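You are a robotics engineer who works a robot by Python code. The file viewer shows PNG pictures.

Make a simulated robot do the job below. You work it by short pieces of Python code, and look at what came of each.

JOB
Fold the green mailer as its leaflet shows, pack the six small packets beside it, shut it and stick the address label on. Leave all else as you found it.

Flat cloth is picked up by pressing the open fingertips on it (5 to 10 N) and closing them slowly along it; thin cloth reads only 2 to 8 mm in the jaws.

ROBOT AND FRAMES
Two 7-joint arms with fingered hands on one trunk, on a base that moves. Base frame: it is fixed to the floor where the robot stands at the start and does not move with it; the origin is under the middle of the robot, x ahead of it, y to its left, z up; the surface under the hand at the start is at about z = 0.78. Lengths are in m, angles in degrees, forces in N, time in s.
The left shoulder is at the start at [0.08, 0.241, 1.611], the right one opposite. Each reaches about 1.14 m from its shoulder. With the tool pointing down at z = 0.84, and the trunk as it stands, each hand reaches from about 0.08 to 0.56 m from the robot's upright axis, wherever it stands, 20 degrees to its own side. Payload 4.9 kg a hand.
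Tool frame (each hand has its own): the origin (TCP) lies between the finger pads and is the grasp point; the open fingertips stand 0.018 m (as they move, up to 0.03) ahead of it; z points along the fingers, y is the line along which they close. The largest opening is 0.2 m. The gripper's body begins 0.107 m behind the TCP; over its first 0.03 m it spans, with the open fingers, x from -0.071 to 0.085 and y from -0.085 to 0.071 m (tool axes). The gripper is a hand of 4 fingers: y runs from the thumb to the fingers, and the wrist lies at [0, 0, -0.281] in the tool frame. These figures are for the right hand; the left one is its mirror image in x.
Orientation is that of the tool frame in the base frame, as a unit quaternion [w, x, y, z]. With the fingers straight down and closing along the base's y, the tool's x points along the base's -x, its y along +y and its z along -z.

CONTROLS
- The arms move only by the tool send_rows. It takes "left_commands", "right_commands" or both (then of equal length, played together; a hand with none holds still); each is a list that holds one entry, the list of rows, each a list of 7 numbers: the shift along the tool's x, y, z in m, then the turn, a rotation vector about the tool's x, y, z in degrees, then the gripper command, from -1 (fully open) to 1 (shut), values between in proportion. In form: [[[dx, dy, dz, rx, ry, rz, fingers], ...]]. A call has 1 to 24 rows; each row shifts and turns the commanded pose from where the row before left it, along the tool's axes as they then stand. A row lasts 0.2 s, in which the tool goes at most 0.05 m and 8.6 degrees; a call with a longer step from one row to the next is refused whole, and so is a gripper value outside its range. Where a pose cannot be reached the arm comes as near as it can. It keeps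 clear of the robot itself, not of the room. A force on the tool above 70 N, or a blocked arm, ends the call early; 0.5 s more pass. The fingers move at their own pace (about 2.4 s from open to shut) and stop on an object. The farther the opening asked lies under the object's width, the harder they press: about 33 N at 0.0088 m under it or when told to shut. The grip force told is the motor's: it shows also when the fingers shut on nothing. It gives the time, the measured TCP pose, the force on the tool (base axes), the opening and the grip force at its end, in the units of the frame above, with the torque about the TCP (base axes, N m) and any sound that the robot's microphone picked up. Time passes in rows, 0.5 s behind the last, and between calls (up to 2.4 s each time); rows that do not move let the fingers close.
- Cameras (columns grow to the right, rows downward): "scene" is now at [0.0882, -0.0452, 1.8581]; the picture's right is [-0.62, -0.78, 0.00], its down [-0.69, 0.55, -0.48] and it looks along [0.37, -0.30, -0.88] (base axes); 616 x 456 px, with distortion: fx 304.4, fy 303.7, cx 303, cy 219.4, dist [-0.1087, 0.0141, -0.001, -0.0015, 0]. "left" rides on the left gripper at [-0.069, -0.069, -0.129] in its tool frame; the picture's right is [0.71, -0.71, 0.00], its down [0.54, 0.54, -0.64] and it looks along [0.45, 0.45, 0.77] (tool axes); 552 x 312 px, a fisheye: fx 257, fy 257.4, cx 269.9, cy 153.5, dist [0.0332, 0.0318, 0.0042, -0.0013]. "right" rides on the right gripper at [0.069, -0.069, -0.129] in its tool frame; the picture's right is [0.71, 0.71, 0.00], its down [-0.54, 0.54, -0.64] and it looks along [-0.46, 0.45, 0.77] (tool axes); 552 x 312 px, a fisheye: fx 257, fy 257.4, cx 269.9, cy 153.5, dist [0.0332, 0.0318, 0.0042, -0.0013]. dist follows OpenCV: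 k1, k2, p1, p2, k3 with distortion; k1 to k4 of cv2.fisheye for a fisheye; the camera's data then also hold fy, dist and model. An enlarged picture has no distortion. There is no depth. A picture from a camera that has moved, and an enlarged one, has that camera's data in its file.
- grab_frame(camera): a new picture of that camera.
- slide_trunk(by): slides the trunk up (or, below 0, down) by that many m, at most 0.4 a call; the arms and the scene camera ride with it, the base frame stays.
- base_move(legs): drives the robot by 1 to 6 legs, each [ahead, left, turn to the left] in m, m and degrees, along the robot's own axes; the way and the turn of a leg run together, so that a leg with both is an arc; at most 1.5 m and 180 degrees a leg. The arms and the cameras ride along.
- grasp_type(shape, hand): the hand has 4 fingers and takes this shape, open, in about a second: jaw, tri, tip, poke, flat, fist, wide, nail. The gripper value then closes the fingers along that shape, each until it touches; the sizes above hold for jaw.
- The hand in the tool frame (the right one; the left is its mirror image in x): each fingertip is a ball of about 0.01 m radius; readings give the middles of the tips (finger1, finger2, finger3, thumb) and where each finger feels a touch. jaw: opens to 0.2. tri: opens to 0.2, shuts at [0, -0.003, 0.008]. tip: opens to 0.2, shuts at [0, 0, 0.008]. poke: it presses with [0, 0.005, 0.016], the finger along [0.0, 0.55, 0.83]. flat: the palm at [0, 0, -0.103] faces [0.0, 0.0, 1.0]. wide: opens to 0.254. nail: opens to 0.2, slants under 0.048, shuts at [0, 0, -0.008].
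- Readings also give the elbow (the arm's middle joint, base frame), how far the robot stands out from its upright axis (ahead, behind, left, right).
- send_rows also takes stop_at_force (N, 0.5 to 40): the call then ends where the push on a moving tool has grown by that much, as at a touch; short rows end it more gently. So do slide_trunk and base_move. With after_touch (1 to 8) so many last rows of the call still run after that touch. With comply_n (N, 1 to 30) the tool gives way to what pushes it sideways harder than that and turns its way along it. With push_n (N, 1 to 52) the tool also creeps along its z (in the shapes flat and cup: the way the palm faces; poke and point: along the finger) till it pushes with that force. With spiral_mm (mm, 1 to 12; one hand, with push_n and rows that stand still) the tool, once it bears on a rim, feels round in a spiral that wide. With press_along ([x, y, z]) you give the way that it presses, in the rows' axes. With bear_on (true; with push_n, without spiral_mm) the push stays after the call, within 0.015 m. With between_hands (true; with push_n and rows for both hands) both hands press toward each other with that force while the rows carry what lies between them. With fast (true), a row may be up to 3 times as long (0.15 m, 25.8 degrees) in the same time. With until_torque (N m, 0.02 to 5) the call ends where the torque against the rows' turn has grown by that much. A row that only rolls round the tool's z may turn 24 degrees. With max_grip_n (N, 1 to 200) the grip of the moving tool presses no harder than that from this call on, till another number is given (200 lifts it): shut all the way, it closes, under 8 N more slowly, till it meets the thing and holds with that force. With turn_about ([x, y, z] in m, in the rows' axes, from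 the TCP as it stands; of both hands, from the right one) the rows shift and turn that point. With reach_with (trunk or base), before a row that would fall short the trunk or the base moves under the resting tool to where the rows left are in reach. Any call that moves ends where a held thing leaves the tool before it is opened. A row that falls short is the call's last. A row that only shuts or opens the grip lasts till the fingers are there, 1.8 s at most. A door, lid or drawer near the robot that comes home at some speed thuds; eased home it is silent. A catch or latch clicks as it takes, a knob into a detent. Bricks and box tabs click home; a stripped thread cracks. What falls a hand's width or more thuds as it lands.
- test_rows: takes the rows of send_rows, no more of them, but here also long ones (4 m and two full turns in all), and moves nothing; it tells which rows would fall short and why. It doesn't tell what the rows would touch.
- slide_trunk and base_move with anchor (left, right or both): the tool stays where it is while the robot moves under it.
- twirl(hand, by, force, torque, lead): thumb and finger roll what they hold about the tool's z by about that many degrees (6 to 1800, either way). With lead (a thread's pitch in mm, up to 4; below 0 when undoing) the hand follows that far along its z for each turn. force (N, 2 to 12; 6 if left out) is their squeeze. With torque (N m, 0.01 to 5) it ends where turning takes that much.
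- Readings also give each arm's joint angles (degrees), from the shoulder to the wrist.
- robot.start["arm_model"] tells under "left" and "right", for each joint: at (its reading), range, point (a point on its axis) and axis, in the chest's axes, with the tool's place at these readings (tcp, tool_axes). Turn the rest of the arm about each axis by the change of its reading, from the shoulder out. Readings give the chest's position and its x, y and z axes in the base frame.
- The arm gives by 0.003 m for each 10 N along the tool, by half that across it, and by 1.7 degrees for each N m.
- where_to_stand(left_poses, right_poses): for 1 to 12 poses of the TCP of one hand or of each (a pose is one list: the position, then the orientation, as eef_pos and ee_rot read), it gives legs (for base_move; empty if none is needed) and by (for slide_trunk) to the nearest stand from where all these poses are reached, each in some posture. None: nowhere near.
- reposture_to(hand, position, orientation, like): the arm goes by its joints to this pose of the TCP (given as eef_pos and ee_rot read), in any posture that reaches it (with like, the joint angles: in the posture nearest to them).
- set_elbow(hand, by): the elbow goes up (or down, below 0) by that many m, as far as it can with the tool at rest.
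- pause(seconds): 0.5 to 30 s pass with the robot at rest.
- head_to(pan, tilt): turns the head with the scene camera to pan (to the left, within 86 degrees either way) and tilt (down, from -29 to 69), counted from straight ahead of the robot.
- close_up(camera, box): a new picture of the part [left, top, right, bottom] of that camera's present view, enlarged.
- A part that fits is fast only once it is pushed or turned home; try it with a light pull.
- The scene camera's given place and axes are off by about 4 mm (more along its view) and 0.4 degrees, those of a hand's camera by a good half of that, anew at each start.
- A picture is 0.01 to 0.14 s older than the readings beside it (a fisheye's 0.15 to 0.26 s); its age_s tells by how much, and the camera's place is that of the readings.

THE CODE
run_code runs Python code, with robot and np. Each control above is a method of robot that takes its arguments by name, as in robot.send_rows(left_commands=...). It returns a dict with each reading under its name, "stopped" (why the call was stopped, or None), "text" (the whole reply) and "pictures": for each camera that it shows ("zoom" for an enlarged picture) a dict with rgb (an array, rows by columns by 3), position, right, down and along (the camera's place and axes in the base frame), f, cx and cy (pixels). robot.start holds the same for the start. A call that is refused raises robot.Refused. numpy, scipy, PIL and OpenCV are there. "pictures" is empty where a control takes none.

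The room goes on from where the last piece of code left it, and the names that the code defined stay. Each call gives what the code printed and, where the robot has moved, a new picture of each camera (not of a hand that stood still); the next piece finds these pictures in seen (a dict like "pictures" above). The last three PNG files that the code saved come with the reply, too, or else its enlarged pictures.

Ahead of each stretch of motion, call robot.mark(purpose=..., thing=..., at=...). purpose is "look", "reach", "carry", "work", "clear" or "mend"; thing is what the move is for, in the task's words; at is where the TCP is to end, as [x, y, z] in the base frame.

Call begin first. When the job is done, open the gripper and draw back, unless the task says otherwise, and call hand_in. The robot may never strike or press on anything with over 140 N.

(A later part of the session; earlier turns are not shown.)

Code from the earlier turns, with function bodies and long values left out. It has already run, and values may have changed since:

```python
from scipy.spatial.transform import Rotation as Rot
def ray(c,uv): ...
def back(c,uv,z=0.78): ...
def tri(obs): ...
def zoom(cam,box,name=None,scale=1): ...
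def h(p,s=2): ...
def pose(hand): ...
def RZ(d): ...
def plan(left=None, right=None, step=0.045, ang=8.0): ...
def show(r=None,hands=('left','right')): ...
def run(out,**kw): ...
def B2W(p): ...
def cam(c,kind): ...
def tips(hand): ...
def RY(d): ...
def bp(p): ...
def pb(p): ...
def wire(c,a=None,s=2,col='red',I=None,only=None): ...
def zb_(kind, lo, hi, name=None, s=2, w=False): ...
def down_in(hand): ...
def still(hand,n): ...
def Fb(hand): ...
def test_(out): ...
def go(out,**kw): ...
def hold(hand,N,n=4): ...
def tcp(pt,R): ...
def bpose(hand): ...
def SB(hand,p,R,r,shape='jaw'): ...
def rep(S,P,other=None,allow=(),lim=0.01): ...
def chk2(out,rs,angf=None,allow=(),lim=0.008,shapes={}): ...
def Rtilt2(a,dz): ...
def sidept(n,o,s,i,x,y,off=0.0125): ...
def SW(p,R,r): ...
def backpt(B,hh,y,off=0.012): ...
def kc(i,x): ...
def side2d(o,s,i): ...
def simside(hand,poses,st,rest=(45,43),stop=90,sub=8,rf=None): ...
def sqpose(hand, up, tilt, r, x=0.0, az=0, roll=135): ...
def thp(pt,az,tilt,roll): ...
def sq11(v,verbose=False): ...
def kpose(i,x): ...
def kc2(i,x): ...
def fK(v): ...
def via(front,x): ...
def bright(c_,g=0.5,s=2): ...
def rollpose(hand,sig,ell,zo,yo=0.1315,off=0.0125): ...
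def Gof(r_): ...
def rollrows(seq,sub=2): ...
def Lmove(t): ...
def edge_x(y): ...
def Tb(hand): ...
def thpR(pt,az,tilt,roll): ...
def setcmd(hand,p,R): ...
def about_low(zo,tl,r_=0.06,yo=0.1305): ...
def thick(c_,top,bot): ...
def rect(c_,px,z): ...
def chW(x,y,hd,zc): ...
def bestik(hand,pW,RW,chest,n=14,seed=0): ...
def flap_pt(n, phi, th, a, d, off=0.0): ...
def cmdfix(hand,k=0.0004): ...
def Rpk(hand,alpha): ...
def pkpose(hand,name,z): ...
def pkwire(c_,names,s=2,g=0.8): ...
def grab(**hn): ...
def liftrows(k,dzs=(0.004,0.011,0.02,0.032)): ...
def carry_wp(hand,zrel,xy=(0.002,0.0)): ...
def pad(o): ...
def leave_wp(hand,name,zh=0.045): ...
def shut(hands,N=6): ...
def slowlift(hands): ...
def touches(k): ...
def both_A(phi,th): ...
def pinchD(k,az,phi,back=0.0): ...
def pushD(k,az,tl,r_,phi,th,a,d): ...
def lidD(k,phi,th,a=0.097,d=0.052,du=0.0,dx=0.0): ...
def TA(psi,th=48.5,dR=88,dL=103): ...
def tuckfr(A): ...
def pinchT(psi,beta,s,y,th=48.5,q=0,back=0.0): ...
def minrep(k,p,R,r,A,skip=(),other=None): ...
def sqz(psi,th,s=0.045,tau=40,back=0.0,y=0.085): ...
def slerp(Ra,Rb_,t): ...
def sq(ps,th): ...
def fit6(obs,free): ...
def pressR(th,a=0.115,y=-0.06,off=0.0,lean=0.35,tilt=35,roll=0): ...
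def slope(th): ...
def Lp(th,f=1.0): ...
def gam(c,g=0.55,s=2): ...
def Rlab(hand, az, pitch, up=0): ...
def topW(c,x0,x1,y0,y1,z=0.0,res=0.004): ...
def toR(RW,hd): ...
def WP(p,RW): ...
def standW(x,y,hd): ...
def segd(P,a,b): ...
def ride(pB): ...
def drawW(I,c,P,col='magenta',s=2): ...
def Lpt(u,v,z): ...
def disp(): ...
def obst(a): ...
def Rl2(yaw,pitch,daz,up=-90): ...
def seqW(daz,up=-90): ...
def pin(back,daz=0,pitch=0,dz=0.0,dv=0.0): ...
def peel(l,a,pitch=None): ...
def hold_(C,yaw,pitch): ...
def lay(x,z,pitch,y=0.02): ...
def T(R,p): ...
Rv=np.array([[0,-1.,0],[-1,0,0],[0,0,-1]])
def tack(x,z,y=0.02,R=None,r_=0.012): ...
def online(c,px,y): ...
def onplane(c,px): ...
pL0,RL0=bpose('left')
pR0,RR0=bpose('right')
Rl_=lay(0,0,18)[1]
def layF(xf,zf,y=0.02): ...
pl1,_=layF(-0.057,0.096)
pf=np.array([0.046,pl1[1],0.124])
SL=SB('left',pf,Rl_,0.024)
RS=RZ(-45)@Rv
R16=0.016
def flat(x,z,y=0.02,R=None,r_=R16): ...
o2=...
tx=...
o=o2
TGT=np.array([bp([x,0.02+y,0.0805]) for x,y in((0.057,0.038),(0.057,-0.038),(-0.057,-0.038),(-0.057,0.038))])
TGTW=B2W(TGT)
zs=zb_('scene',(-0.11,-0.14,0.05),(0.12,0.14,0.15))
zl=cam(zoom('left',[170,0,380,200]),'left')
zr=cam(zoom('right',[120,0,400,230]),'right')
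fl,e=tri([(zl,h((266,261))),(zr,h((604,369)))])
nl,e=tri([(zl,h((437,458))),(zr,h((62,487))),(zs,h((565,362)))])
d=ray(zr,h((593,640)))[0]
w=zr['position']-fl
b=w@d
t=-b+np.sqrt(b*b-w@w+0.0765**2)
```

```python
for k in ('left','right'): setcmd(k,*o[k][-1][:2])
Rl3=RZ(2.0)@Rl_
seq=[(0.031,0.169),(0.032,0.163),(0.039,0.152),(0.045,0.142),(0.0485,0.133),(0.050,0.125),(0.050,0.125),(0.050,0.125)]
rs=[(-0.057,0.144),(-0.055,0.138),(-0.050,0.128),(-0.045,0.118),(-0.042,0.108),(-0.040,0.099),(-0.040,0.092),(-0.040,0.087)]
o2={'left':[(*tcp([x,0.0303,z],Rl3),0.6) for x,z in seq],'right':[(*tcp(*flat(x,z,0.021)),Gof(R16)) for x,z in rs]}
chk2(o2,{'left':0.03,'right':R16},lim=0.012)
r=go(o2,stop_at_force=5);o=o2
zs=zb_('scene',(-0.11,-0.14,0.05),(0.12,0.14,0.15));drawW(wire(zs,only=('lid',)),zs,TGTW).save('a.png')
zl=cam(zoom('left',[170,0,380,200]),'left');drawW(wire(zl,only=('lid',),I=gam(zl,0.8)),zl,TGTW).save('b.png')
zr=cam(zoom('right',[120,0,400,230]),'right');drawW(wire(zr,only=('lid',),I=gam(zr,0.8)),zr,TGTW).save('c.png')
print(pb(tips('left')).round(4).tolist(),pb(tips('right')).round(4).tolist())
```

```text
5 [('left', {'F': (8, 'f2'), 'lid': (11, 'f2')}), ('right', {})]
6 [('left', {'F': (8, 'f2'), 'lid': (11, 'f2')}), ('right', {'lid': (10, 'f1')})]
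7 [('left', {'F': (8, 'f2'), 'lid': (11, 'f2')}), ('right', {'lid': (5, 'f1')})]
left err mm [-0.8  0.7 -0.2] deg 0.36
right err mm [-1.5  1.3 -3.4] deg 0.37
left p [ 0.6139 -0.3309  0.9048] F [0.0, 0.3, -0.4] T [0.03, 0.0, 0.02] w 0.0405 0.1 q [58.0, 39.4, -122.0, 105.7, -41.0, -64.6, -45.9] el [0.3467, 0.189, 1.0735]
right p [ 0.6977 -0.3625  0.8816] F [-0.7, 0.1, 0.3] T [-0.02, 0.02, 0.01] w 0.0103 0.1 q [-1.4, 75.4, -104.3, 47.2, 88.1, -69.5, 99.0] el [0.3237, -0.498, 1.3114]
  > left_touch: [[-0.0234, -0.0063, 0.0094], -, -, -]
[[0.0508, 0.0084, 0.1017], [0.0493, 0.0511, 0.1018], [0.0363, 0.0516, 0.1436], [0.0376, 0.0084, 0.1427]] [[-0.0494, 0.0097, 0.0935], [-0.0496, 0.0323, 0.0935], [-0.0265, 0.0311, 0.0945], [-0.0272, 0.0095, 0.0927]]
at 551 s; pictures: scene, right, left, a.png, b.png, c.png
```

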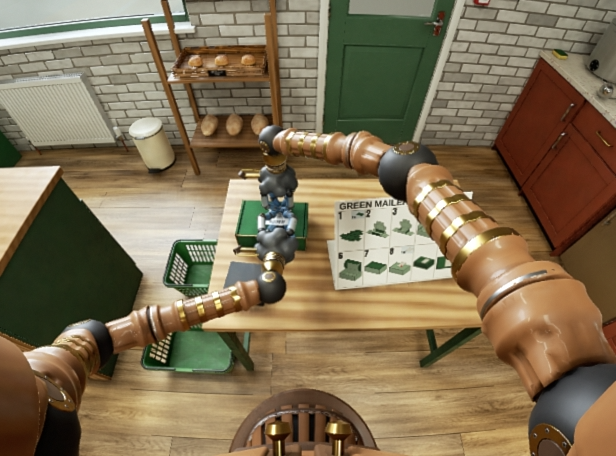

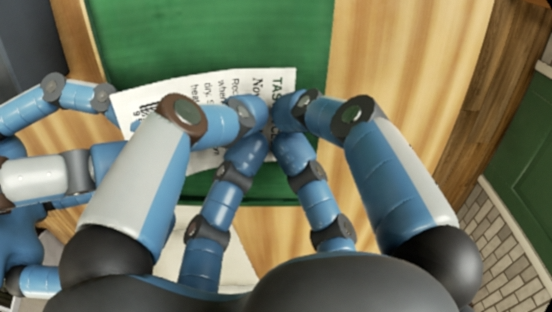

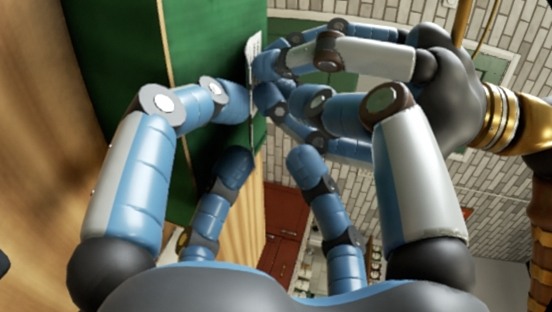

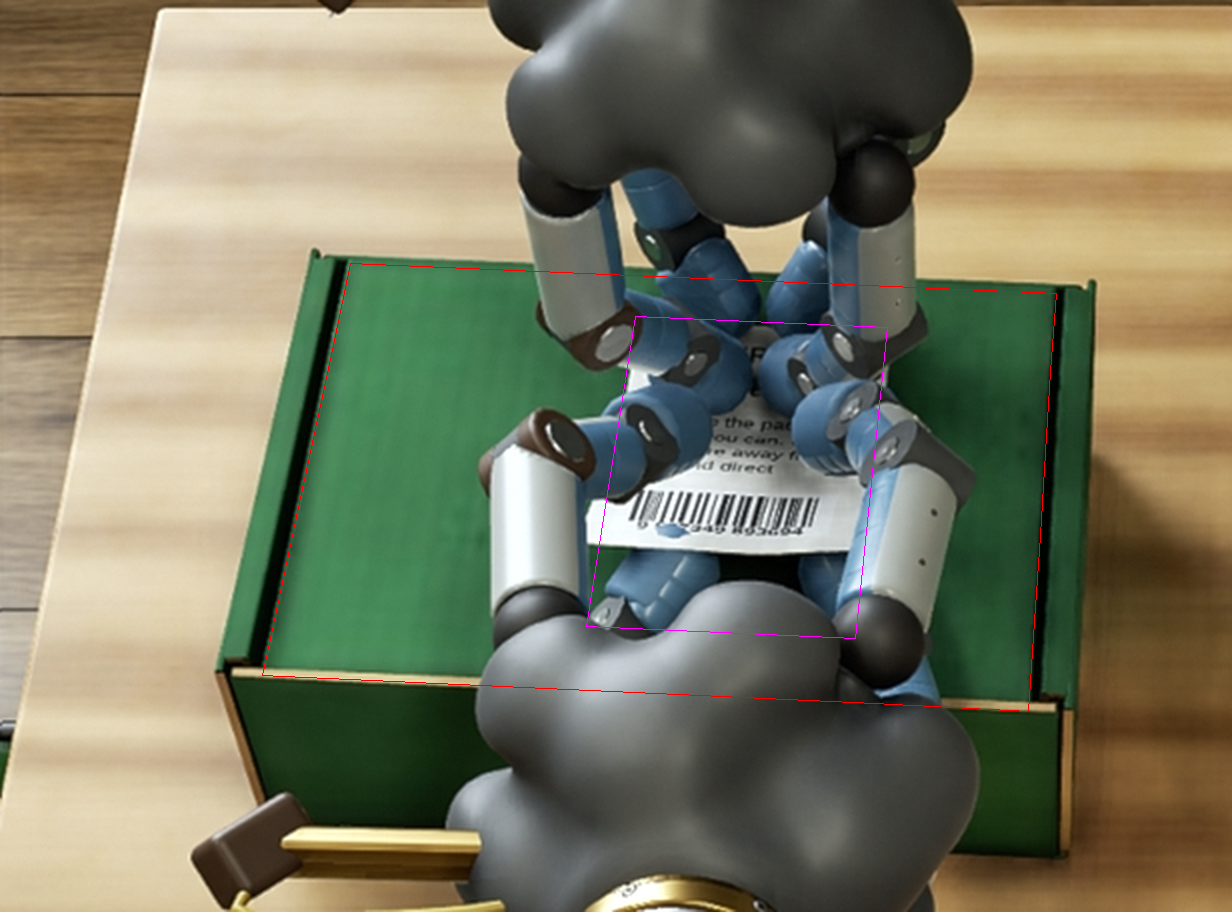

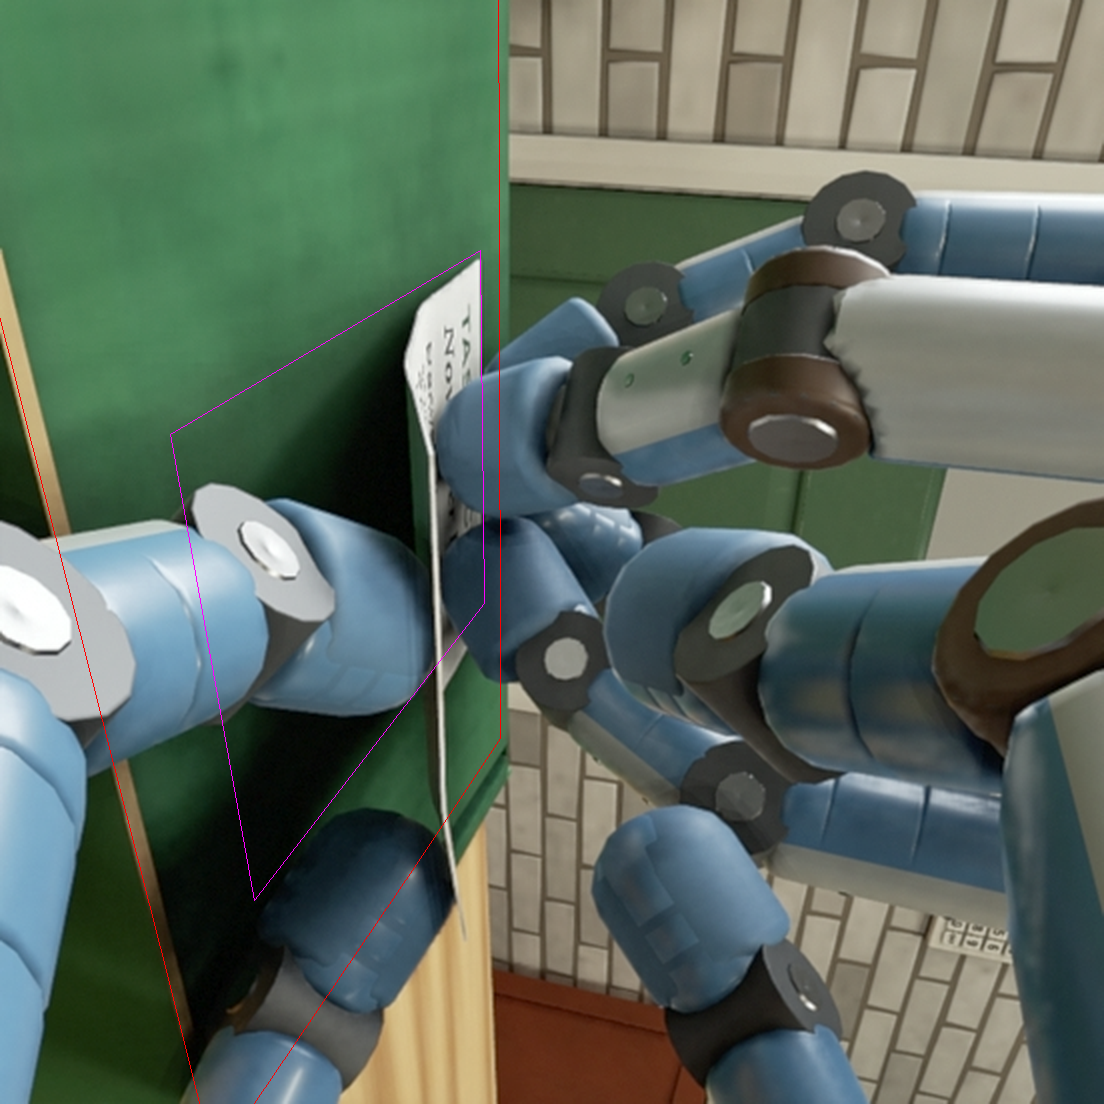

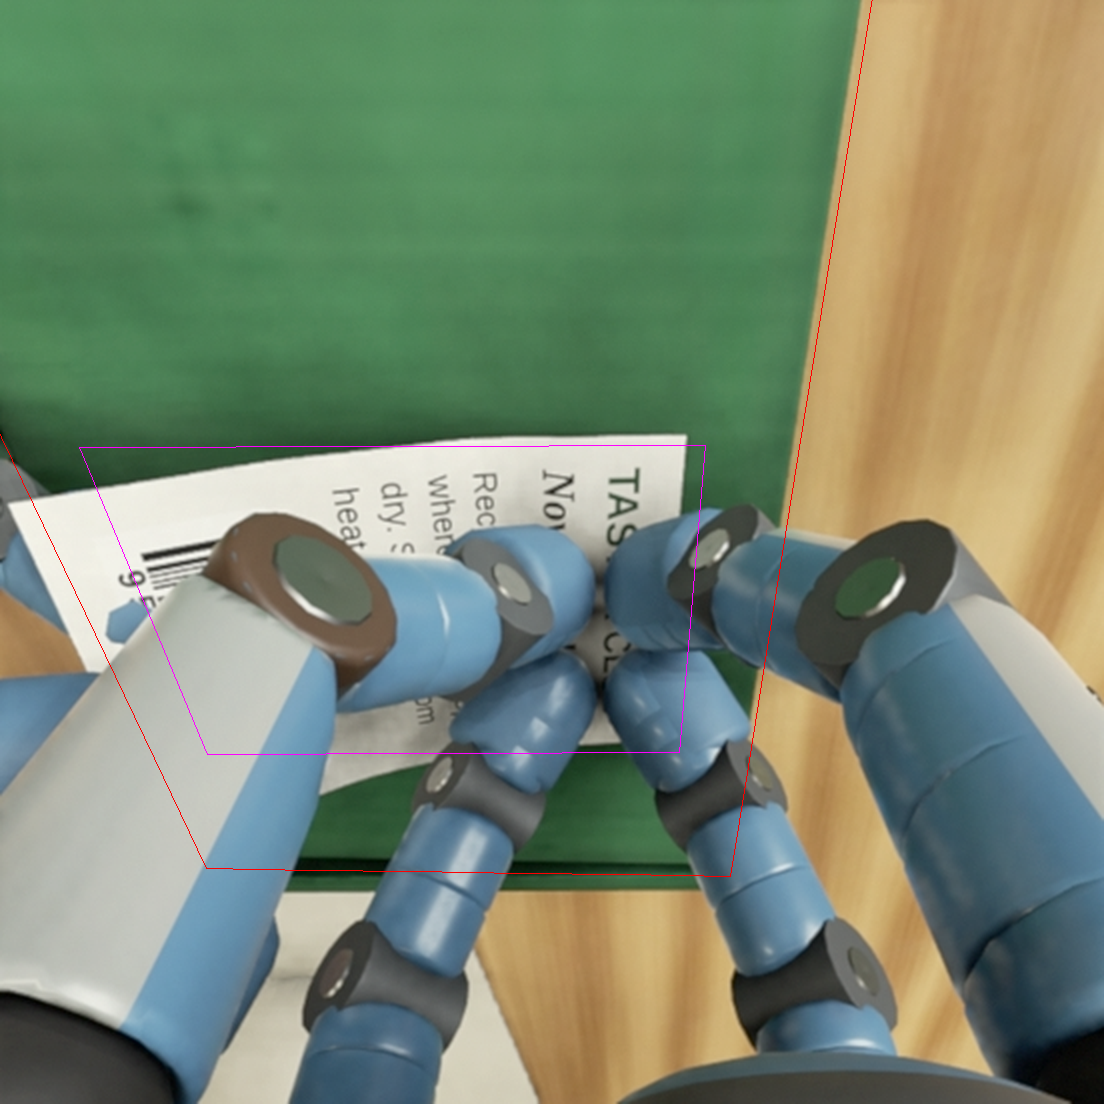

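```python
robot.mark(purpose='work',thing='address label (press onto the lid)',at=list(map(float,pose('right')[0])))
r=hold('right',14,5)
setcmd('left',*o['left'][-1][:2]);p0,R0=bpose('left')
o2={'left':[(*tcp(p0+[dx,0,-0.1*dx],R0),0.6) for dx in (0.003,0.006,0.009,0.012)]}
robot.mark(purpose='clear',thing='address label',at=list(map(float,bp(p0+[0.085,-0.02,0.05]))))
r=go(o2,stop_at_force=10);o['left']=o2['left'];show(r,('right',));print(Fb('left'),Fb('right'))
zs=zb_('scene',(-0.11,-0.14,0.05),(0.12,0.14,0.15));drawW(wire(zs,only=('lid',)),zs,TGTW).save('a.png')
zl=cam(zoom('left',[170,0,380,200]),'left');drawW(wire(zl,only=('lid',),I=gam(zl,0.8)),zl,TGTW).save('b.png')
zr=cam(zoom('right',[120,0,400,230]),'right');drawW(wire(zr,only=('lid',),I=gam(zr,0.8)),zr,TGTW).save('c.png')
```

```text
right err mm [ 2.2  0.2 -1.4] deg 0.17
right p [ 0.6999 -0.3623  0.8802] F [-0.8, -0.3, 13.4] T [-0.03, -0.04, 0.06] w 0.0126 0.2 q [-1.9, 75.0, -104.0, 46.0, 87.9, -69.3, 98.4] el [0.3291, -0.4971, 1.3101]
  > left_touch: [[-0.024, -0.0051, 0.0097], -, -, -]
  > right_touch: [[0.0135, 0.0041, 0.0185], [0.0053, 0.0128, 0.0185], [-0.0137, 0.0042, 0.0194], [0.0048, -0.0157, 0.0192]]
hold tips [[-0.0508, 0.0095, 0.0933], [-0.0503, 0.0294, 0.0928], [-0.0284, 0.0299, 0.093], [-0.0291, 0.0084, 0.0913]]
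left err mm [ 0.3 -0.2  0.2] deg 0.34
left p [ 0.6043 -0.3264  0.904 ] F [0.4, -0.2, 0.3] T [-0.04, 0.01, -0.01] w 0.0401 0.0 q [59.0, 39.2, -123.6, 106.6, -41.8, -65.8, -45.6] el [0.3423, 0.1928, 1.0735]
  > right_touch: [[0.0131, 0.0039, 0.0193], [0.0049, 0.0128, 0.0186], [-0.0133, 0.0045, 0.0204], [0.0054, -0.0175, 0.0202]]
right p [ 0.6989 -0.3627  0.8818] F [-0.8, -0.4, 15.1] T [-0.04, -0.07, 0.0] w 0.0111 0.1 q [-1.9, 75.0, -104.0, 46.0, 87.9, -69.3, 98.4] el [0.3291, -0.4971, 1.3101]
  > right_touch: [[0.0131, 0.0039, 0.0193], [0.0049, 0.0128, 0.0186], [-0.0133, 0.0045, 0.0204], [0.0054, -0.0175, 0.0202]]
[-0.4472 -0.0015  0.3   ] [ 0.5342  0.7174 15.1   ]
at 554 s; pictures: scene, left, a.png, b.png, c.png
```

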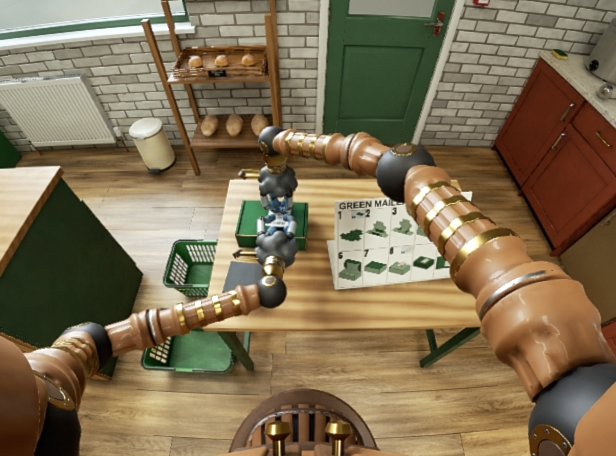

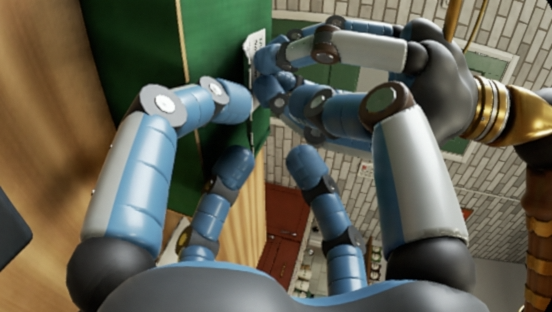

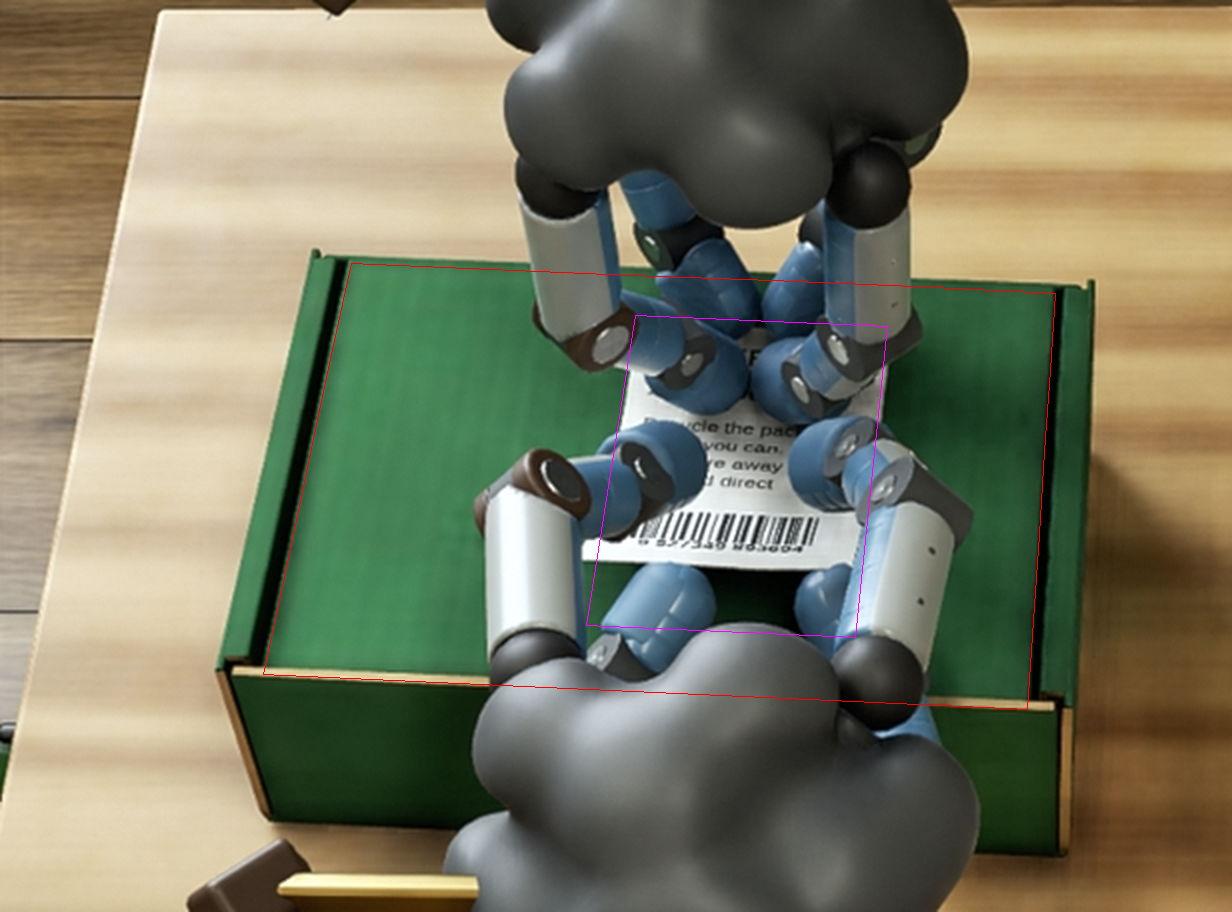

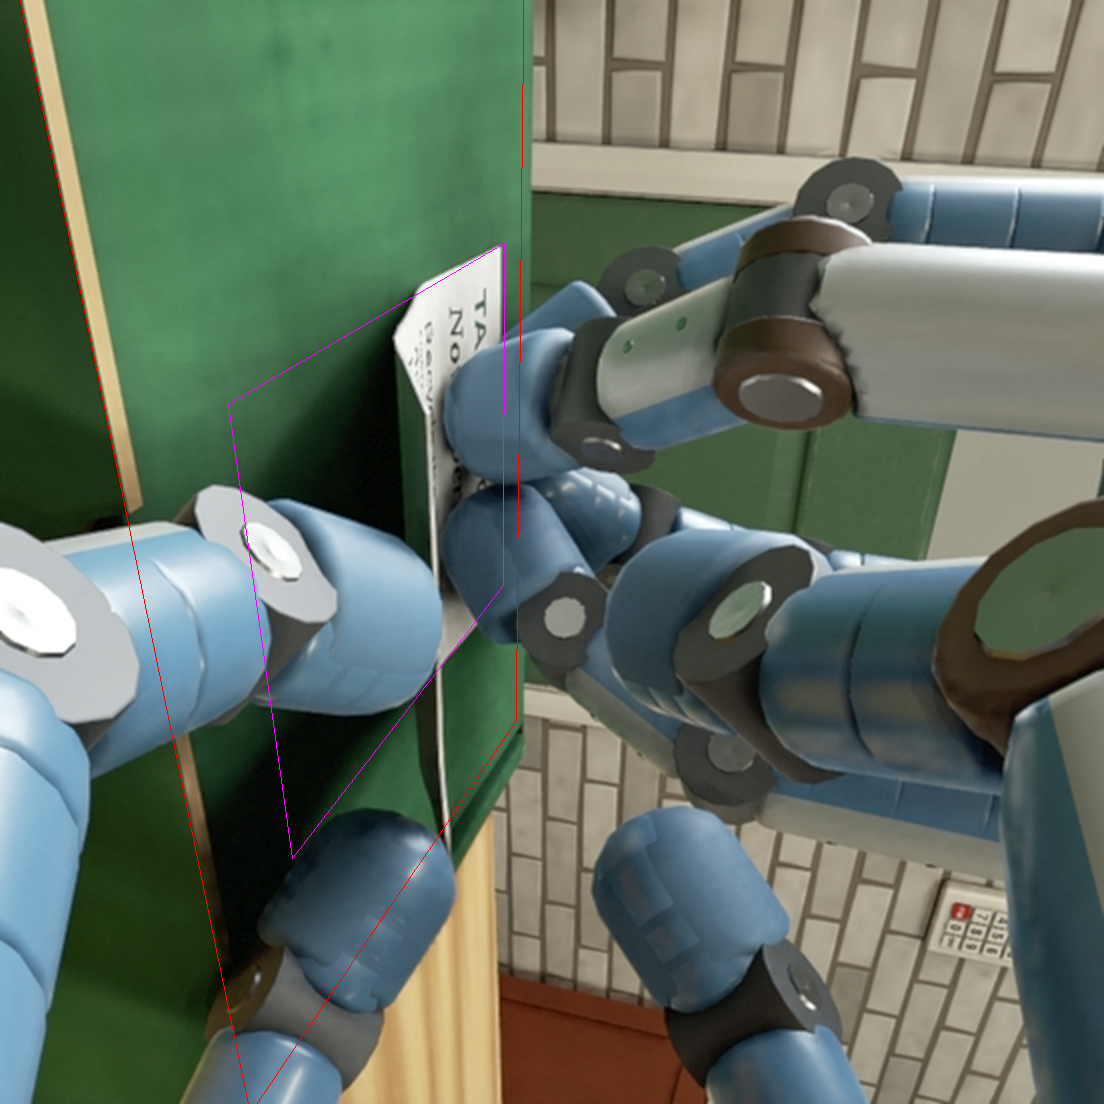

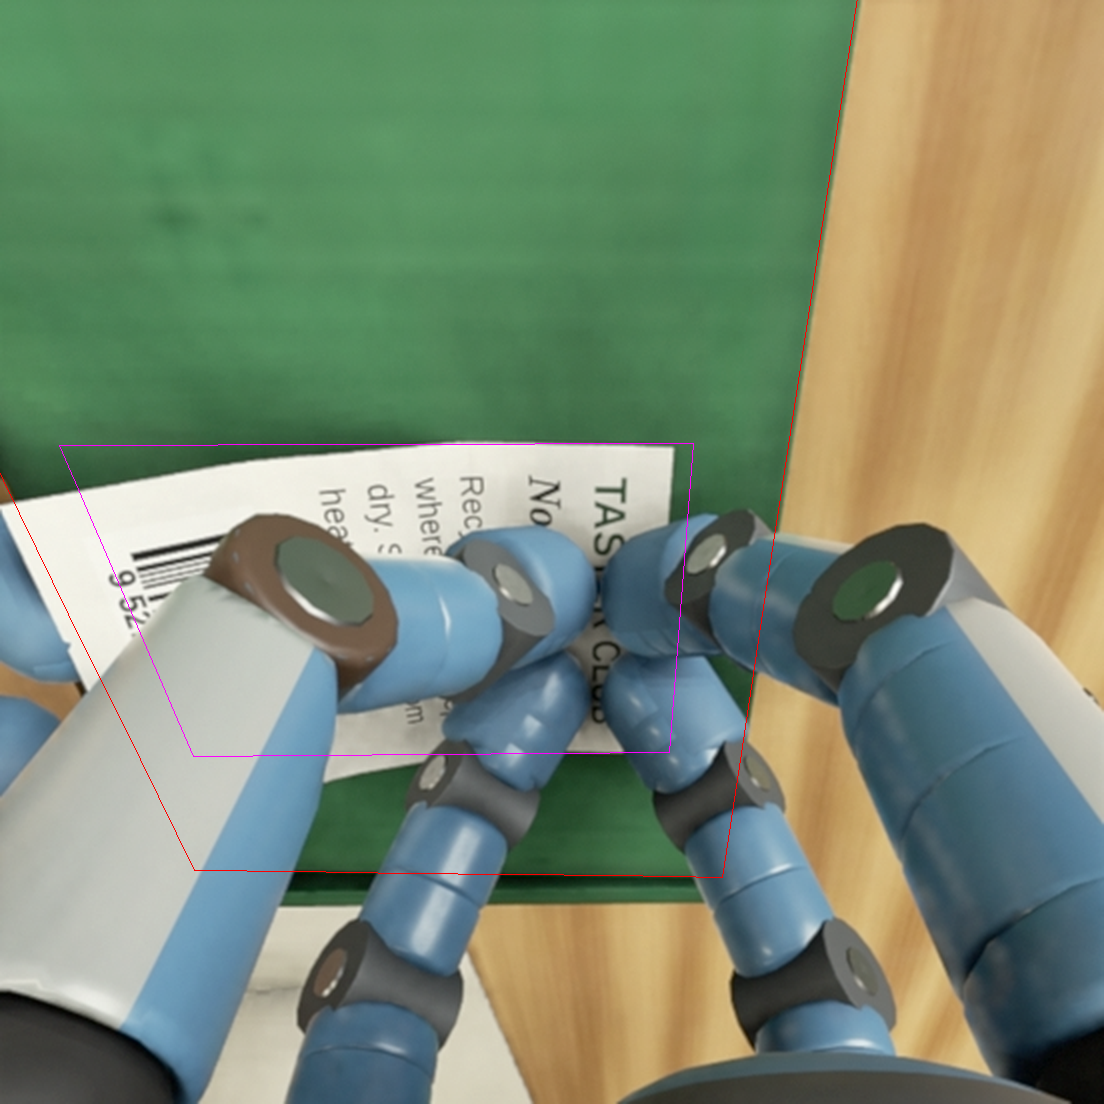

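```python
setcmd('left',*o['left'][-1][:2]);p0,R0=bpose('left')
o2=plan(left=[(*tcp(p0+[0.016,0,0.0],R0),0.6,0.008),(*tcp(p0+[0.045,-0.005,0.012],R0),0.6,0.016),(*tcp(p0+[0.11,-0.06,0.06],RY(0)@R0),0.6,0.032)])
chk2(o2,{'left':0.03,'right':R16},lim=0.02)
r=go(o2);o['left']=o2['left'];show(r,('right',))
zs=zb_('scene',(-0.11,-0.14,0.05),(0.12,0.14,0.15));drawW(wire(zs,only=('lid',)),zs,TGTW).save('a.png')
zl=cam(zoom('left',[150,0,380,200]),'left');gam(zl,0.8).save('b.png')
```

```text
0 [('left', {'F': (9, 'f2'), 'lid': (12, 'f2')})]
1 [('left', {'F': (9, 'f2'), 'lid': (12, 'f2')})]
2 [('left', {'F': (19, 'f2')})]
left err mm [ 0.9 -0.2 -2.3] deg 0.34
left p [ 0.5337 -0.2233  0.9615] F [-0.3, 0.3, 0.1] T [-0.01, 0.02, 0.01] w 0.0401 0.0 q [73.1, 49.7, -140.5, 126.6, -44.0, -74.3, -44.6] el [0.3335, 0.2929, 1.1243]
  > right_touch: [[0.014, 0.0028, 0.0191], [0.0014, 0.0149, 0.0193], -, [0.0051, -0.0183, 0.0201]]
right p [ 0.6988 -0.3627  0.8818] F [0.5, 0.2, 14.5] T [0.01, -0.17, 0.0] w 0.0121 0.0 q [-1.8, 75.0, -104.0, 46.2, 87.9, -69.2, 98.4] el [0.3267, -0.5007, 1.3092]
  > right_touch: [[0.014, 0.0028, 0.0191], [0.0014, 0.0149, 0.0193], -, [0.0051, -0.0183, 0.0201]]
at 556 s; pictures: scene, left, a.png, b.png
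```

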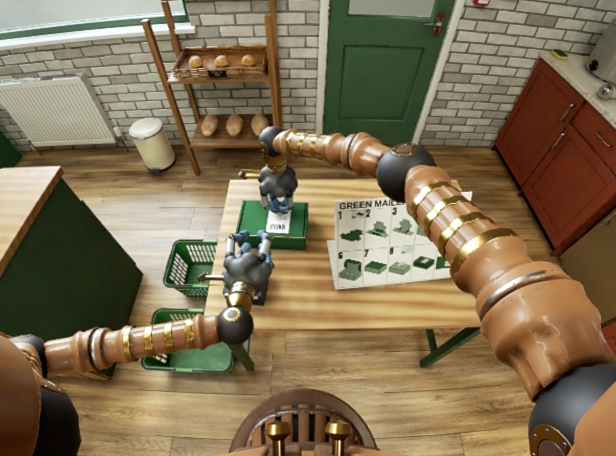

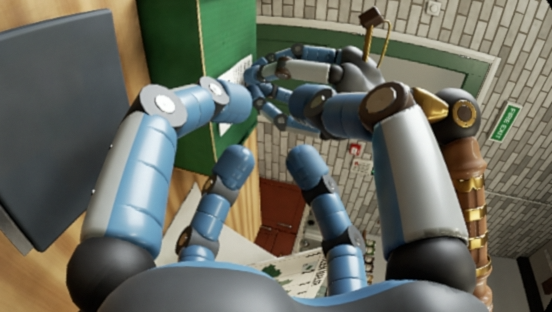

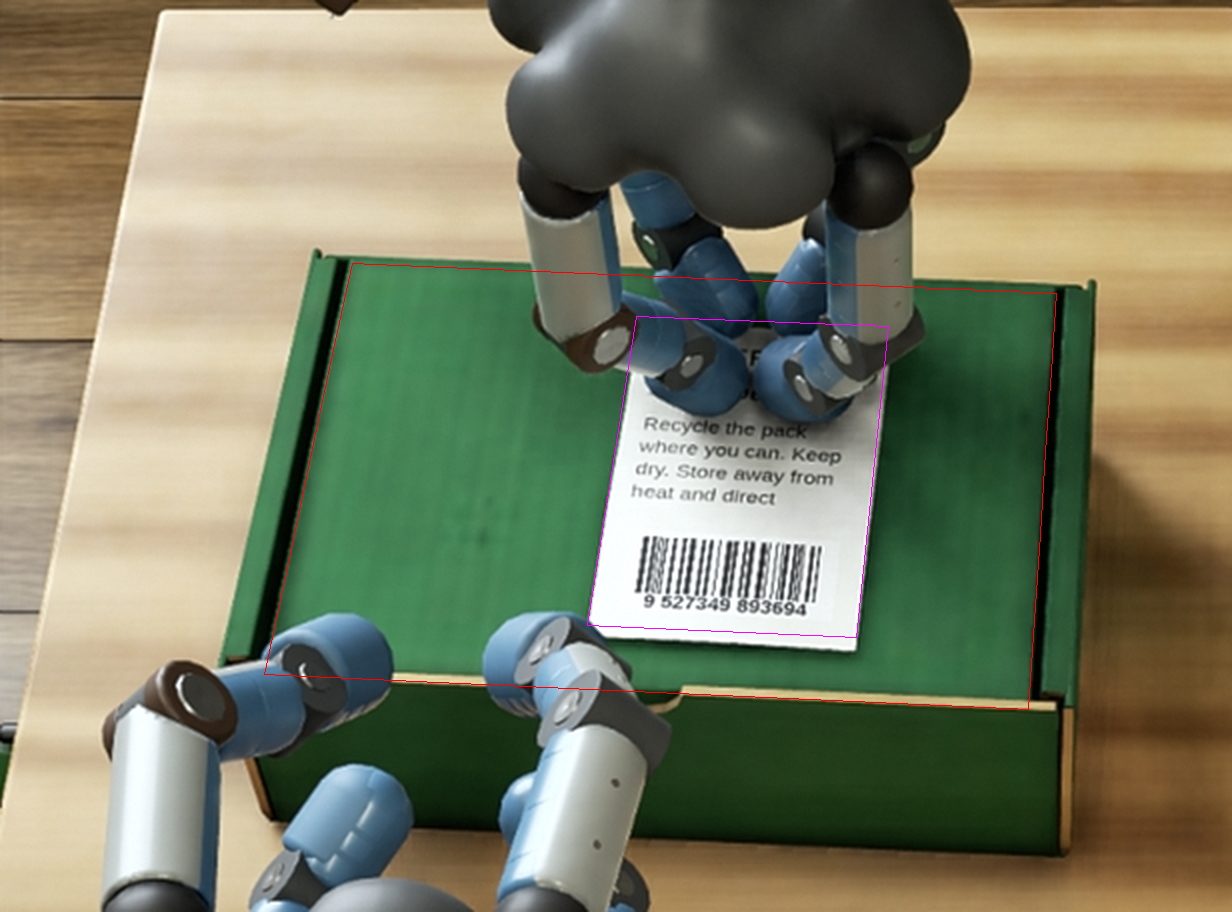

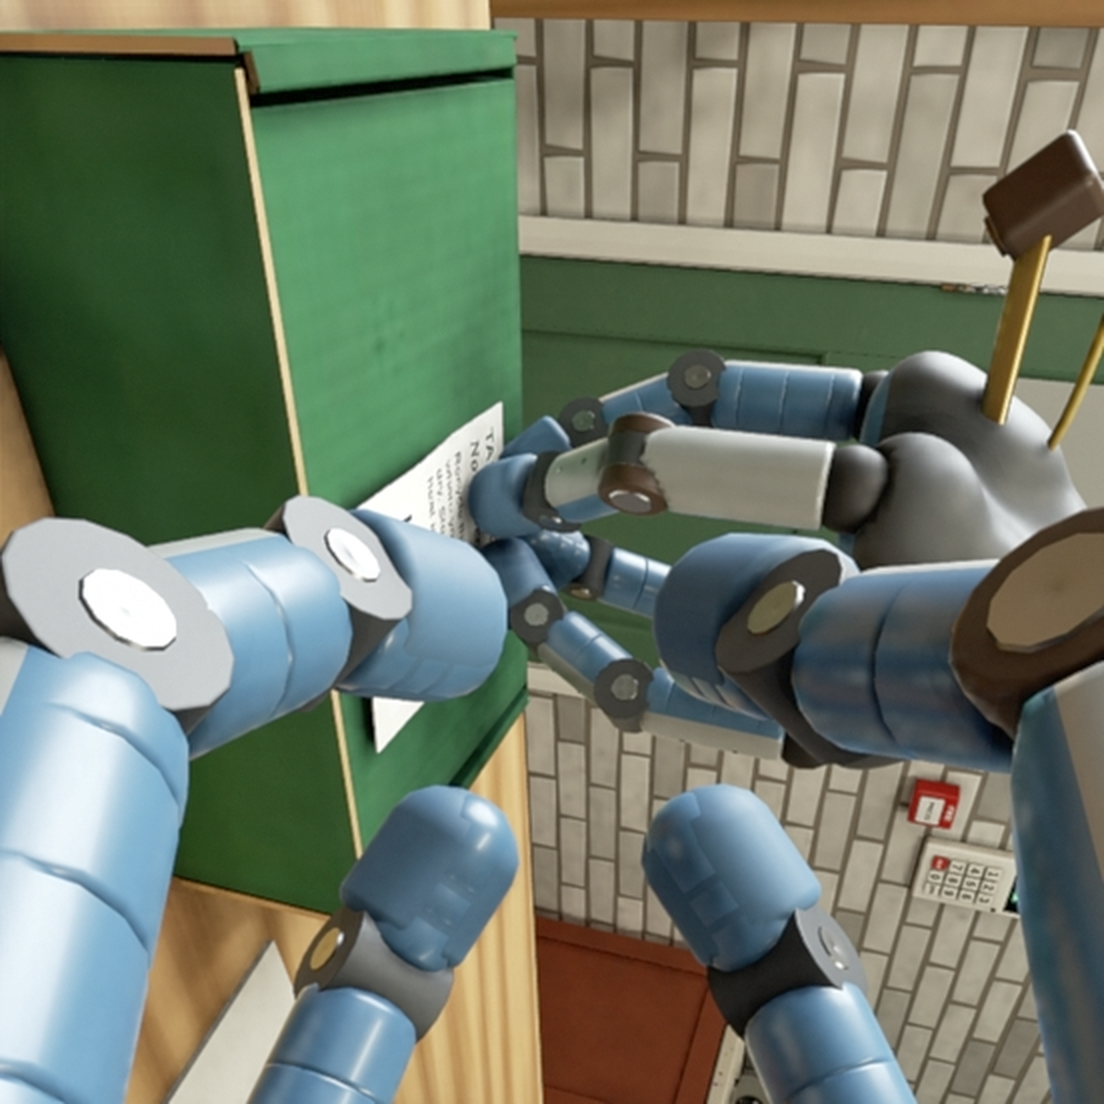

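```python
print(pb(back(zs,[h((857,651)),h((606,638))],0.78+0.079)).round(4))
pR0,RR0=bpose('right');RS2=RY(2.3)@RS;yc=0.0205
def lidz(x): return 0.0815-(x+0.077)*np.tan(np.radians(2.3))
o2=plan(right=[(*tcp(pR0+[0.004,0,0.014],RR0),Gof(R16),0.014),(*tcp(*flat(0.008,0.094,yc,RS2,0.012)),0.96,0.022),(*tcp(*flat(0.016,0.083,yc,RS2,0.012)),0.96,0.008)])
chk2(o2,{'left':0.03,'right':0.014},lim=0.03)
robot.mark(purpose='work',thing='address label (smooth onto the lid)',at=list(map(float,o2['right'][-1][0])))
r=go(o2);o['right']=o2['right'];print(pb(tips('right')).round(4).tolist())
r=run(still('right',4),push_n=12,press_along=down_in('right'));print(pb(tips('right')).round(4).tolist())
zs=zb_('scene',(-0.11,-0.14,0.05),(0.12,0.14,0.15));drawW(wire(zs,only=('lid',)),zs,TGTW).save('a.png')
```

```text
[[ 0.0605  0.0585  0.079 ]
 [ 0.06   -0.0125  0.079 ]]
0 [('right', {'B': (22, 'f2'), 'lid': (9, 'f1')})]
1 [('right', {'B': (28, 'f2'), 'lid': (16, 'f1')})]
2 [('right', {'lid': (15, 'f1')})]
3 [('right', {'lid': (13, 'f3')})]
4 [('right', {'lid': (8, 'f3')})]
5 [('right', {'lid': (3, 'f3')})]
right err mm [-1.   1.3 -1.9] deg 0.28
right p [ 0.6482 -0.3367  0.8794] F [1.0, 0.9, 8.4] T [0.04, -0.02, -0.02] w 0.0045 7.3 q [4.5, 76.6, -107.7, 64.6, 82.8, -67.7, 112.1] el [0.3125, -0.5412, 1.3184]
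  > right_touch: [[0.0071, -0.0015, 0.0128], -, -, -]
[[0.0097, 0.0114, 0.0921], [0.0078, 0.029, 0.0918], [0.026, 0.0284, 0.0909], [0.0253, 0.0117, 0.0915]]
right err mm [ 0.1  0.3 -0.4] deg 0.2
right p [ 0.6483 -0.3364  0.879 ] F [1.7, -0.2, 12.3] T [0.01, -0.05, 0.0] w 0.0045 3.0 q [4.6, 76.5, -107.6, 64.6, 82.7, -67.7, 112.0] el [0.3113, -0.5449, 1.3142]
[[0.0093, 0.0117, 0.091], [0.0092, 0.0279, 0.0907], [0.0249, 0.0271, 0.0903], [0.0258, 0.0118, 0.091]]
at 559 s; pictures: scene, right, a.png
```

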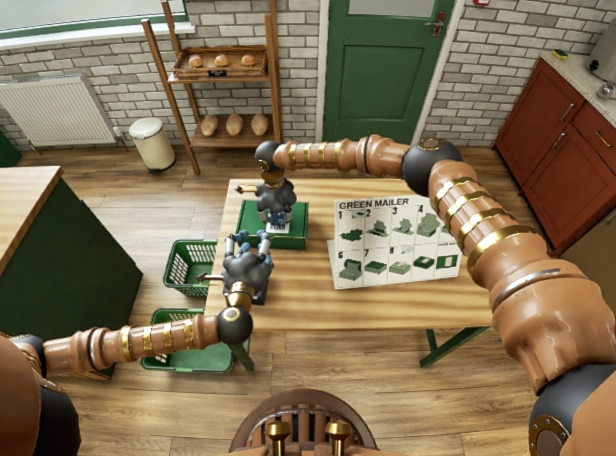

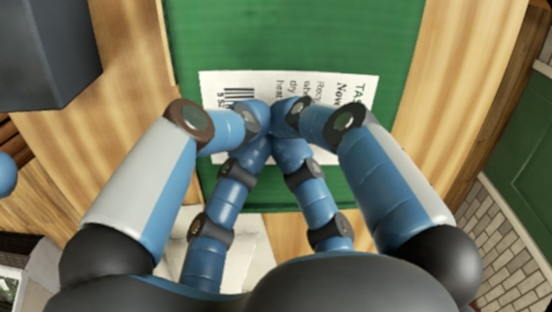

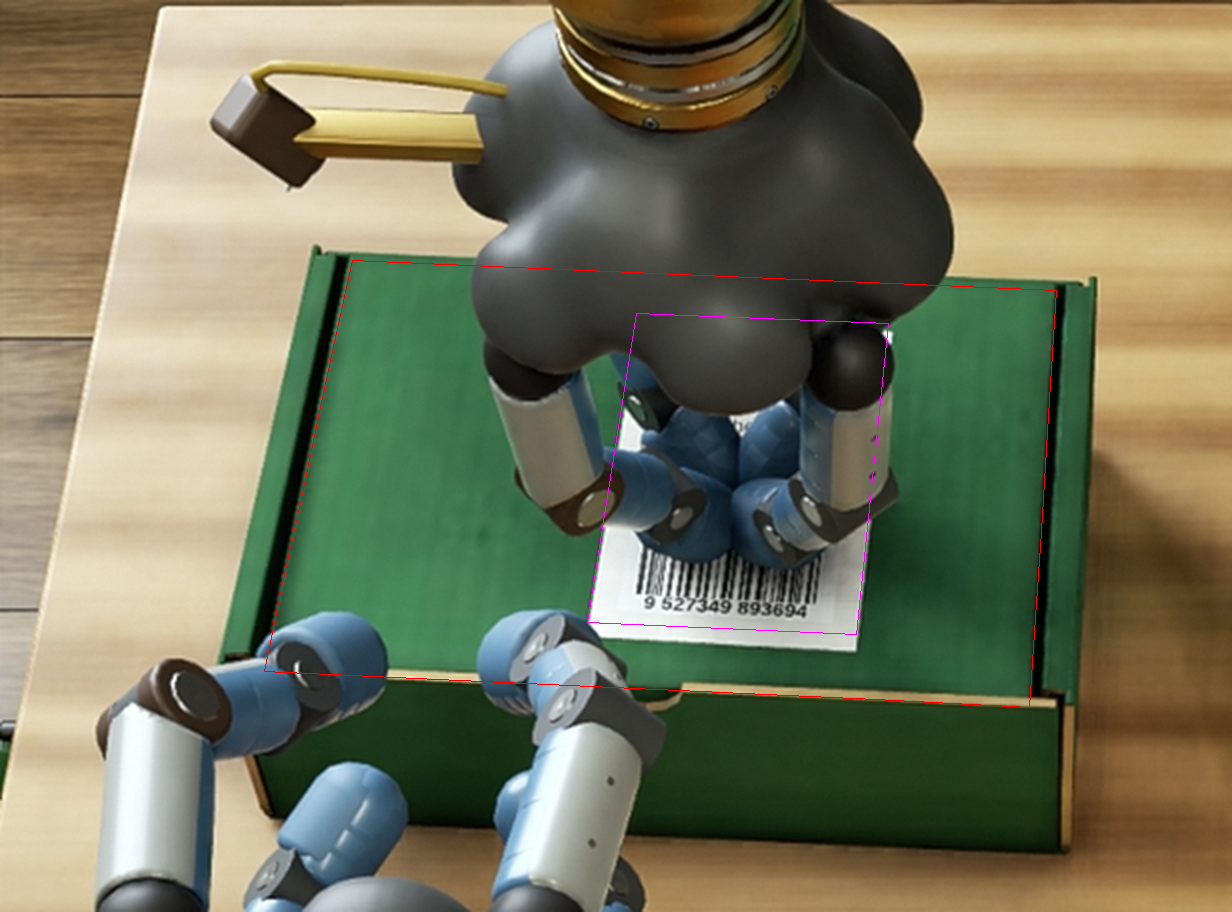

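```python
p0,R0=bpose('right');N=8
o2={'right':[(*tcp(p0+np.array([-0.012,0.0005,0.0005])*(i+1)/N,R0),Gof(0.012+0.033*(i+1)/N)) for i in range(N)]};o2['right']+=[o2['right'][-1]]
r=run(o2,push_n=12,press_along=down_in('right'));print(pb(tips('right')).round(4).tolist(),Fb('right'))
zs=zb_('scene',(-0.11,-0.14,0.05),(0.12,0.14,0.15));drawW(wire(zs,only=('lid',)),zs,TGTW).save('a.png')
zr=cam(zoom('right',[150,20,400,230]),'right');gam(zr,0.9).save('c.png')
```

```text
right err mm [ 0.1  1.8 -3.7] deg 0.52
right p [ 0.6589 -0.3405  0.8758] F [-1.5, 2.7, 6.0] T [0.28, 0.12, 0.02] w 0.0719 7.5 q [3.8, 75.9, -106.7, 61.5, 83.5, -67.8, 109.5] el [0.3153, -0.5389, 1.3117]
  > right_touch: [-, -, -, [-0.0012, -0.0427, 0.0171]]
[[-0.0197, -0.0077, 0.0925], [-0.0194, 0.0436, 0.0921], [0.0327, 0.0452, 0.0906], [0.0341, -0.0096, 0.0892]] [ 2.5551 -1.7353  6.    ]
at 562 s; pictures: scene, right, a.png, c.png
```

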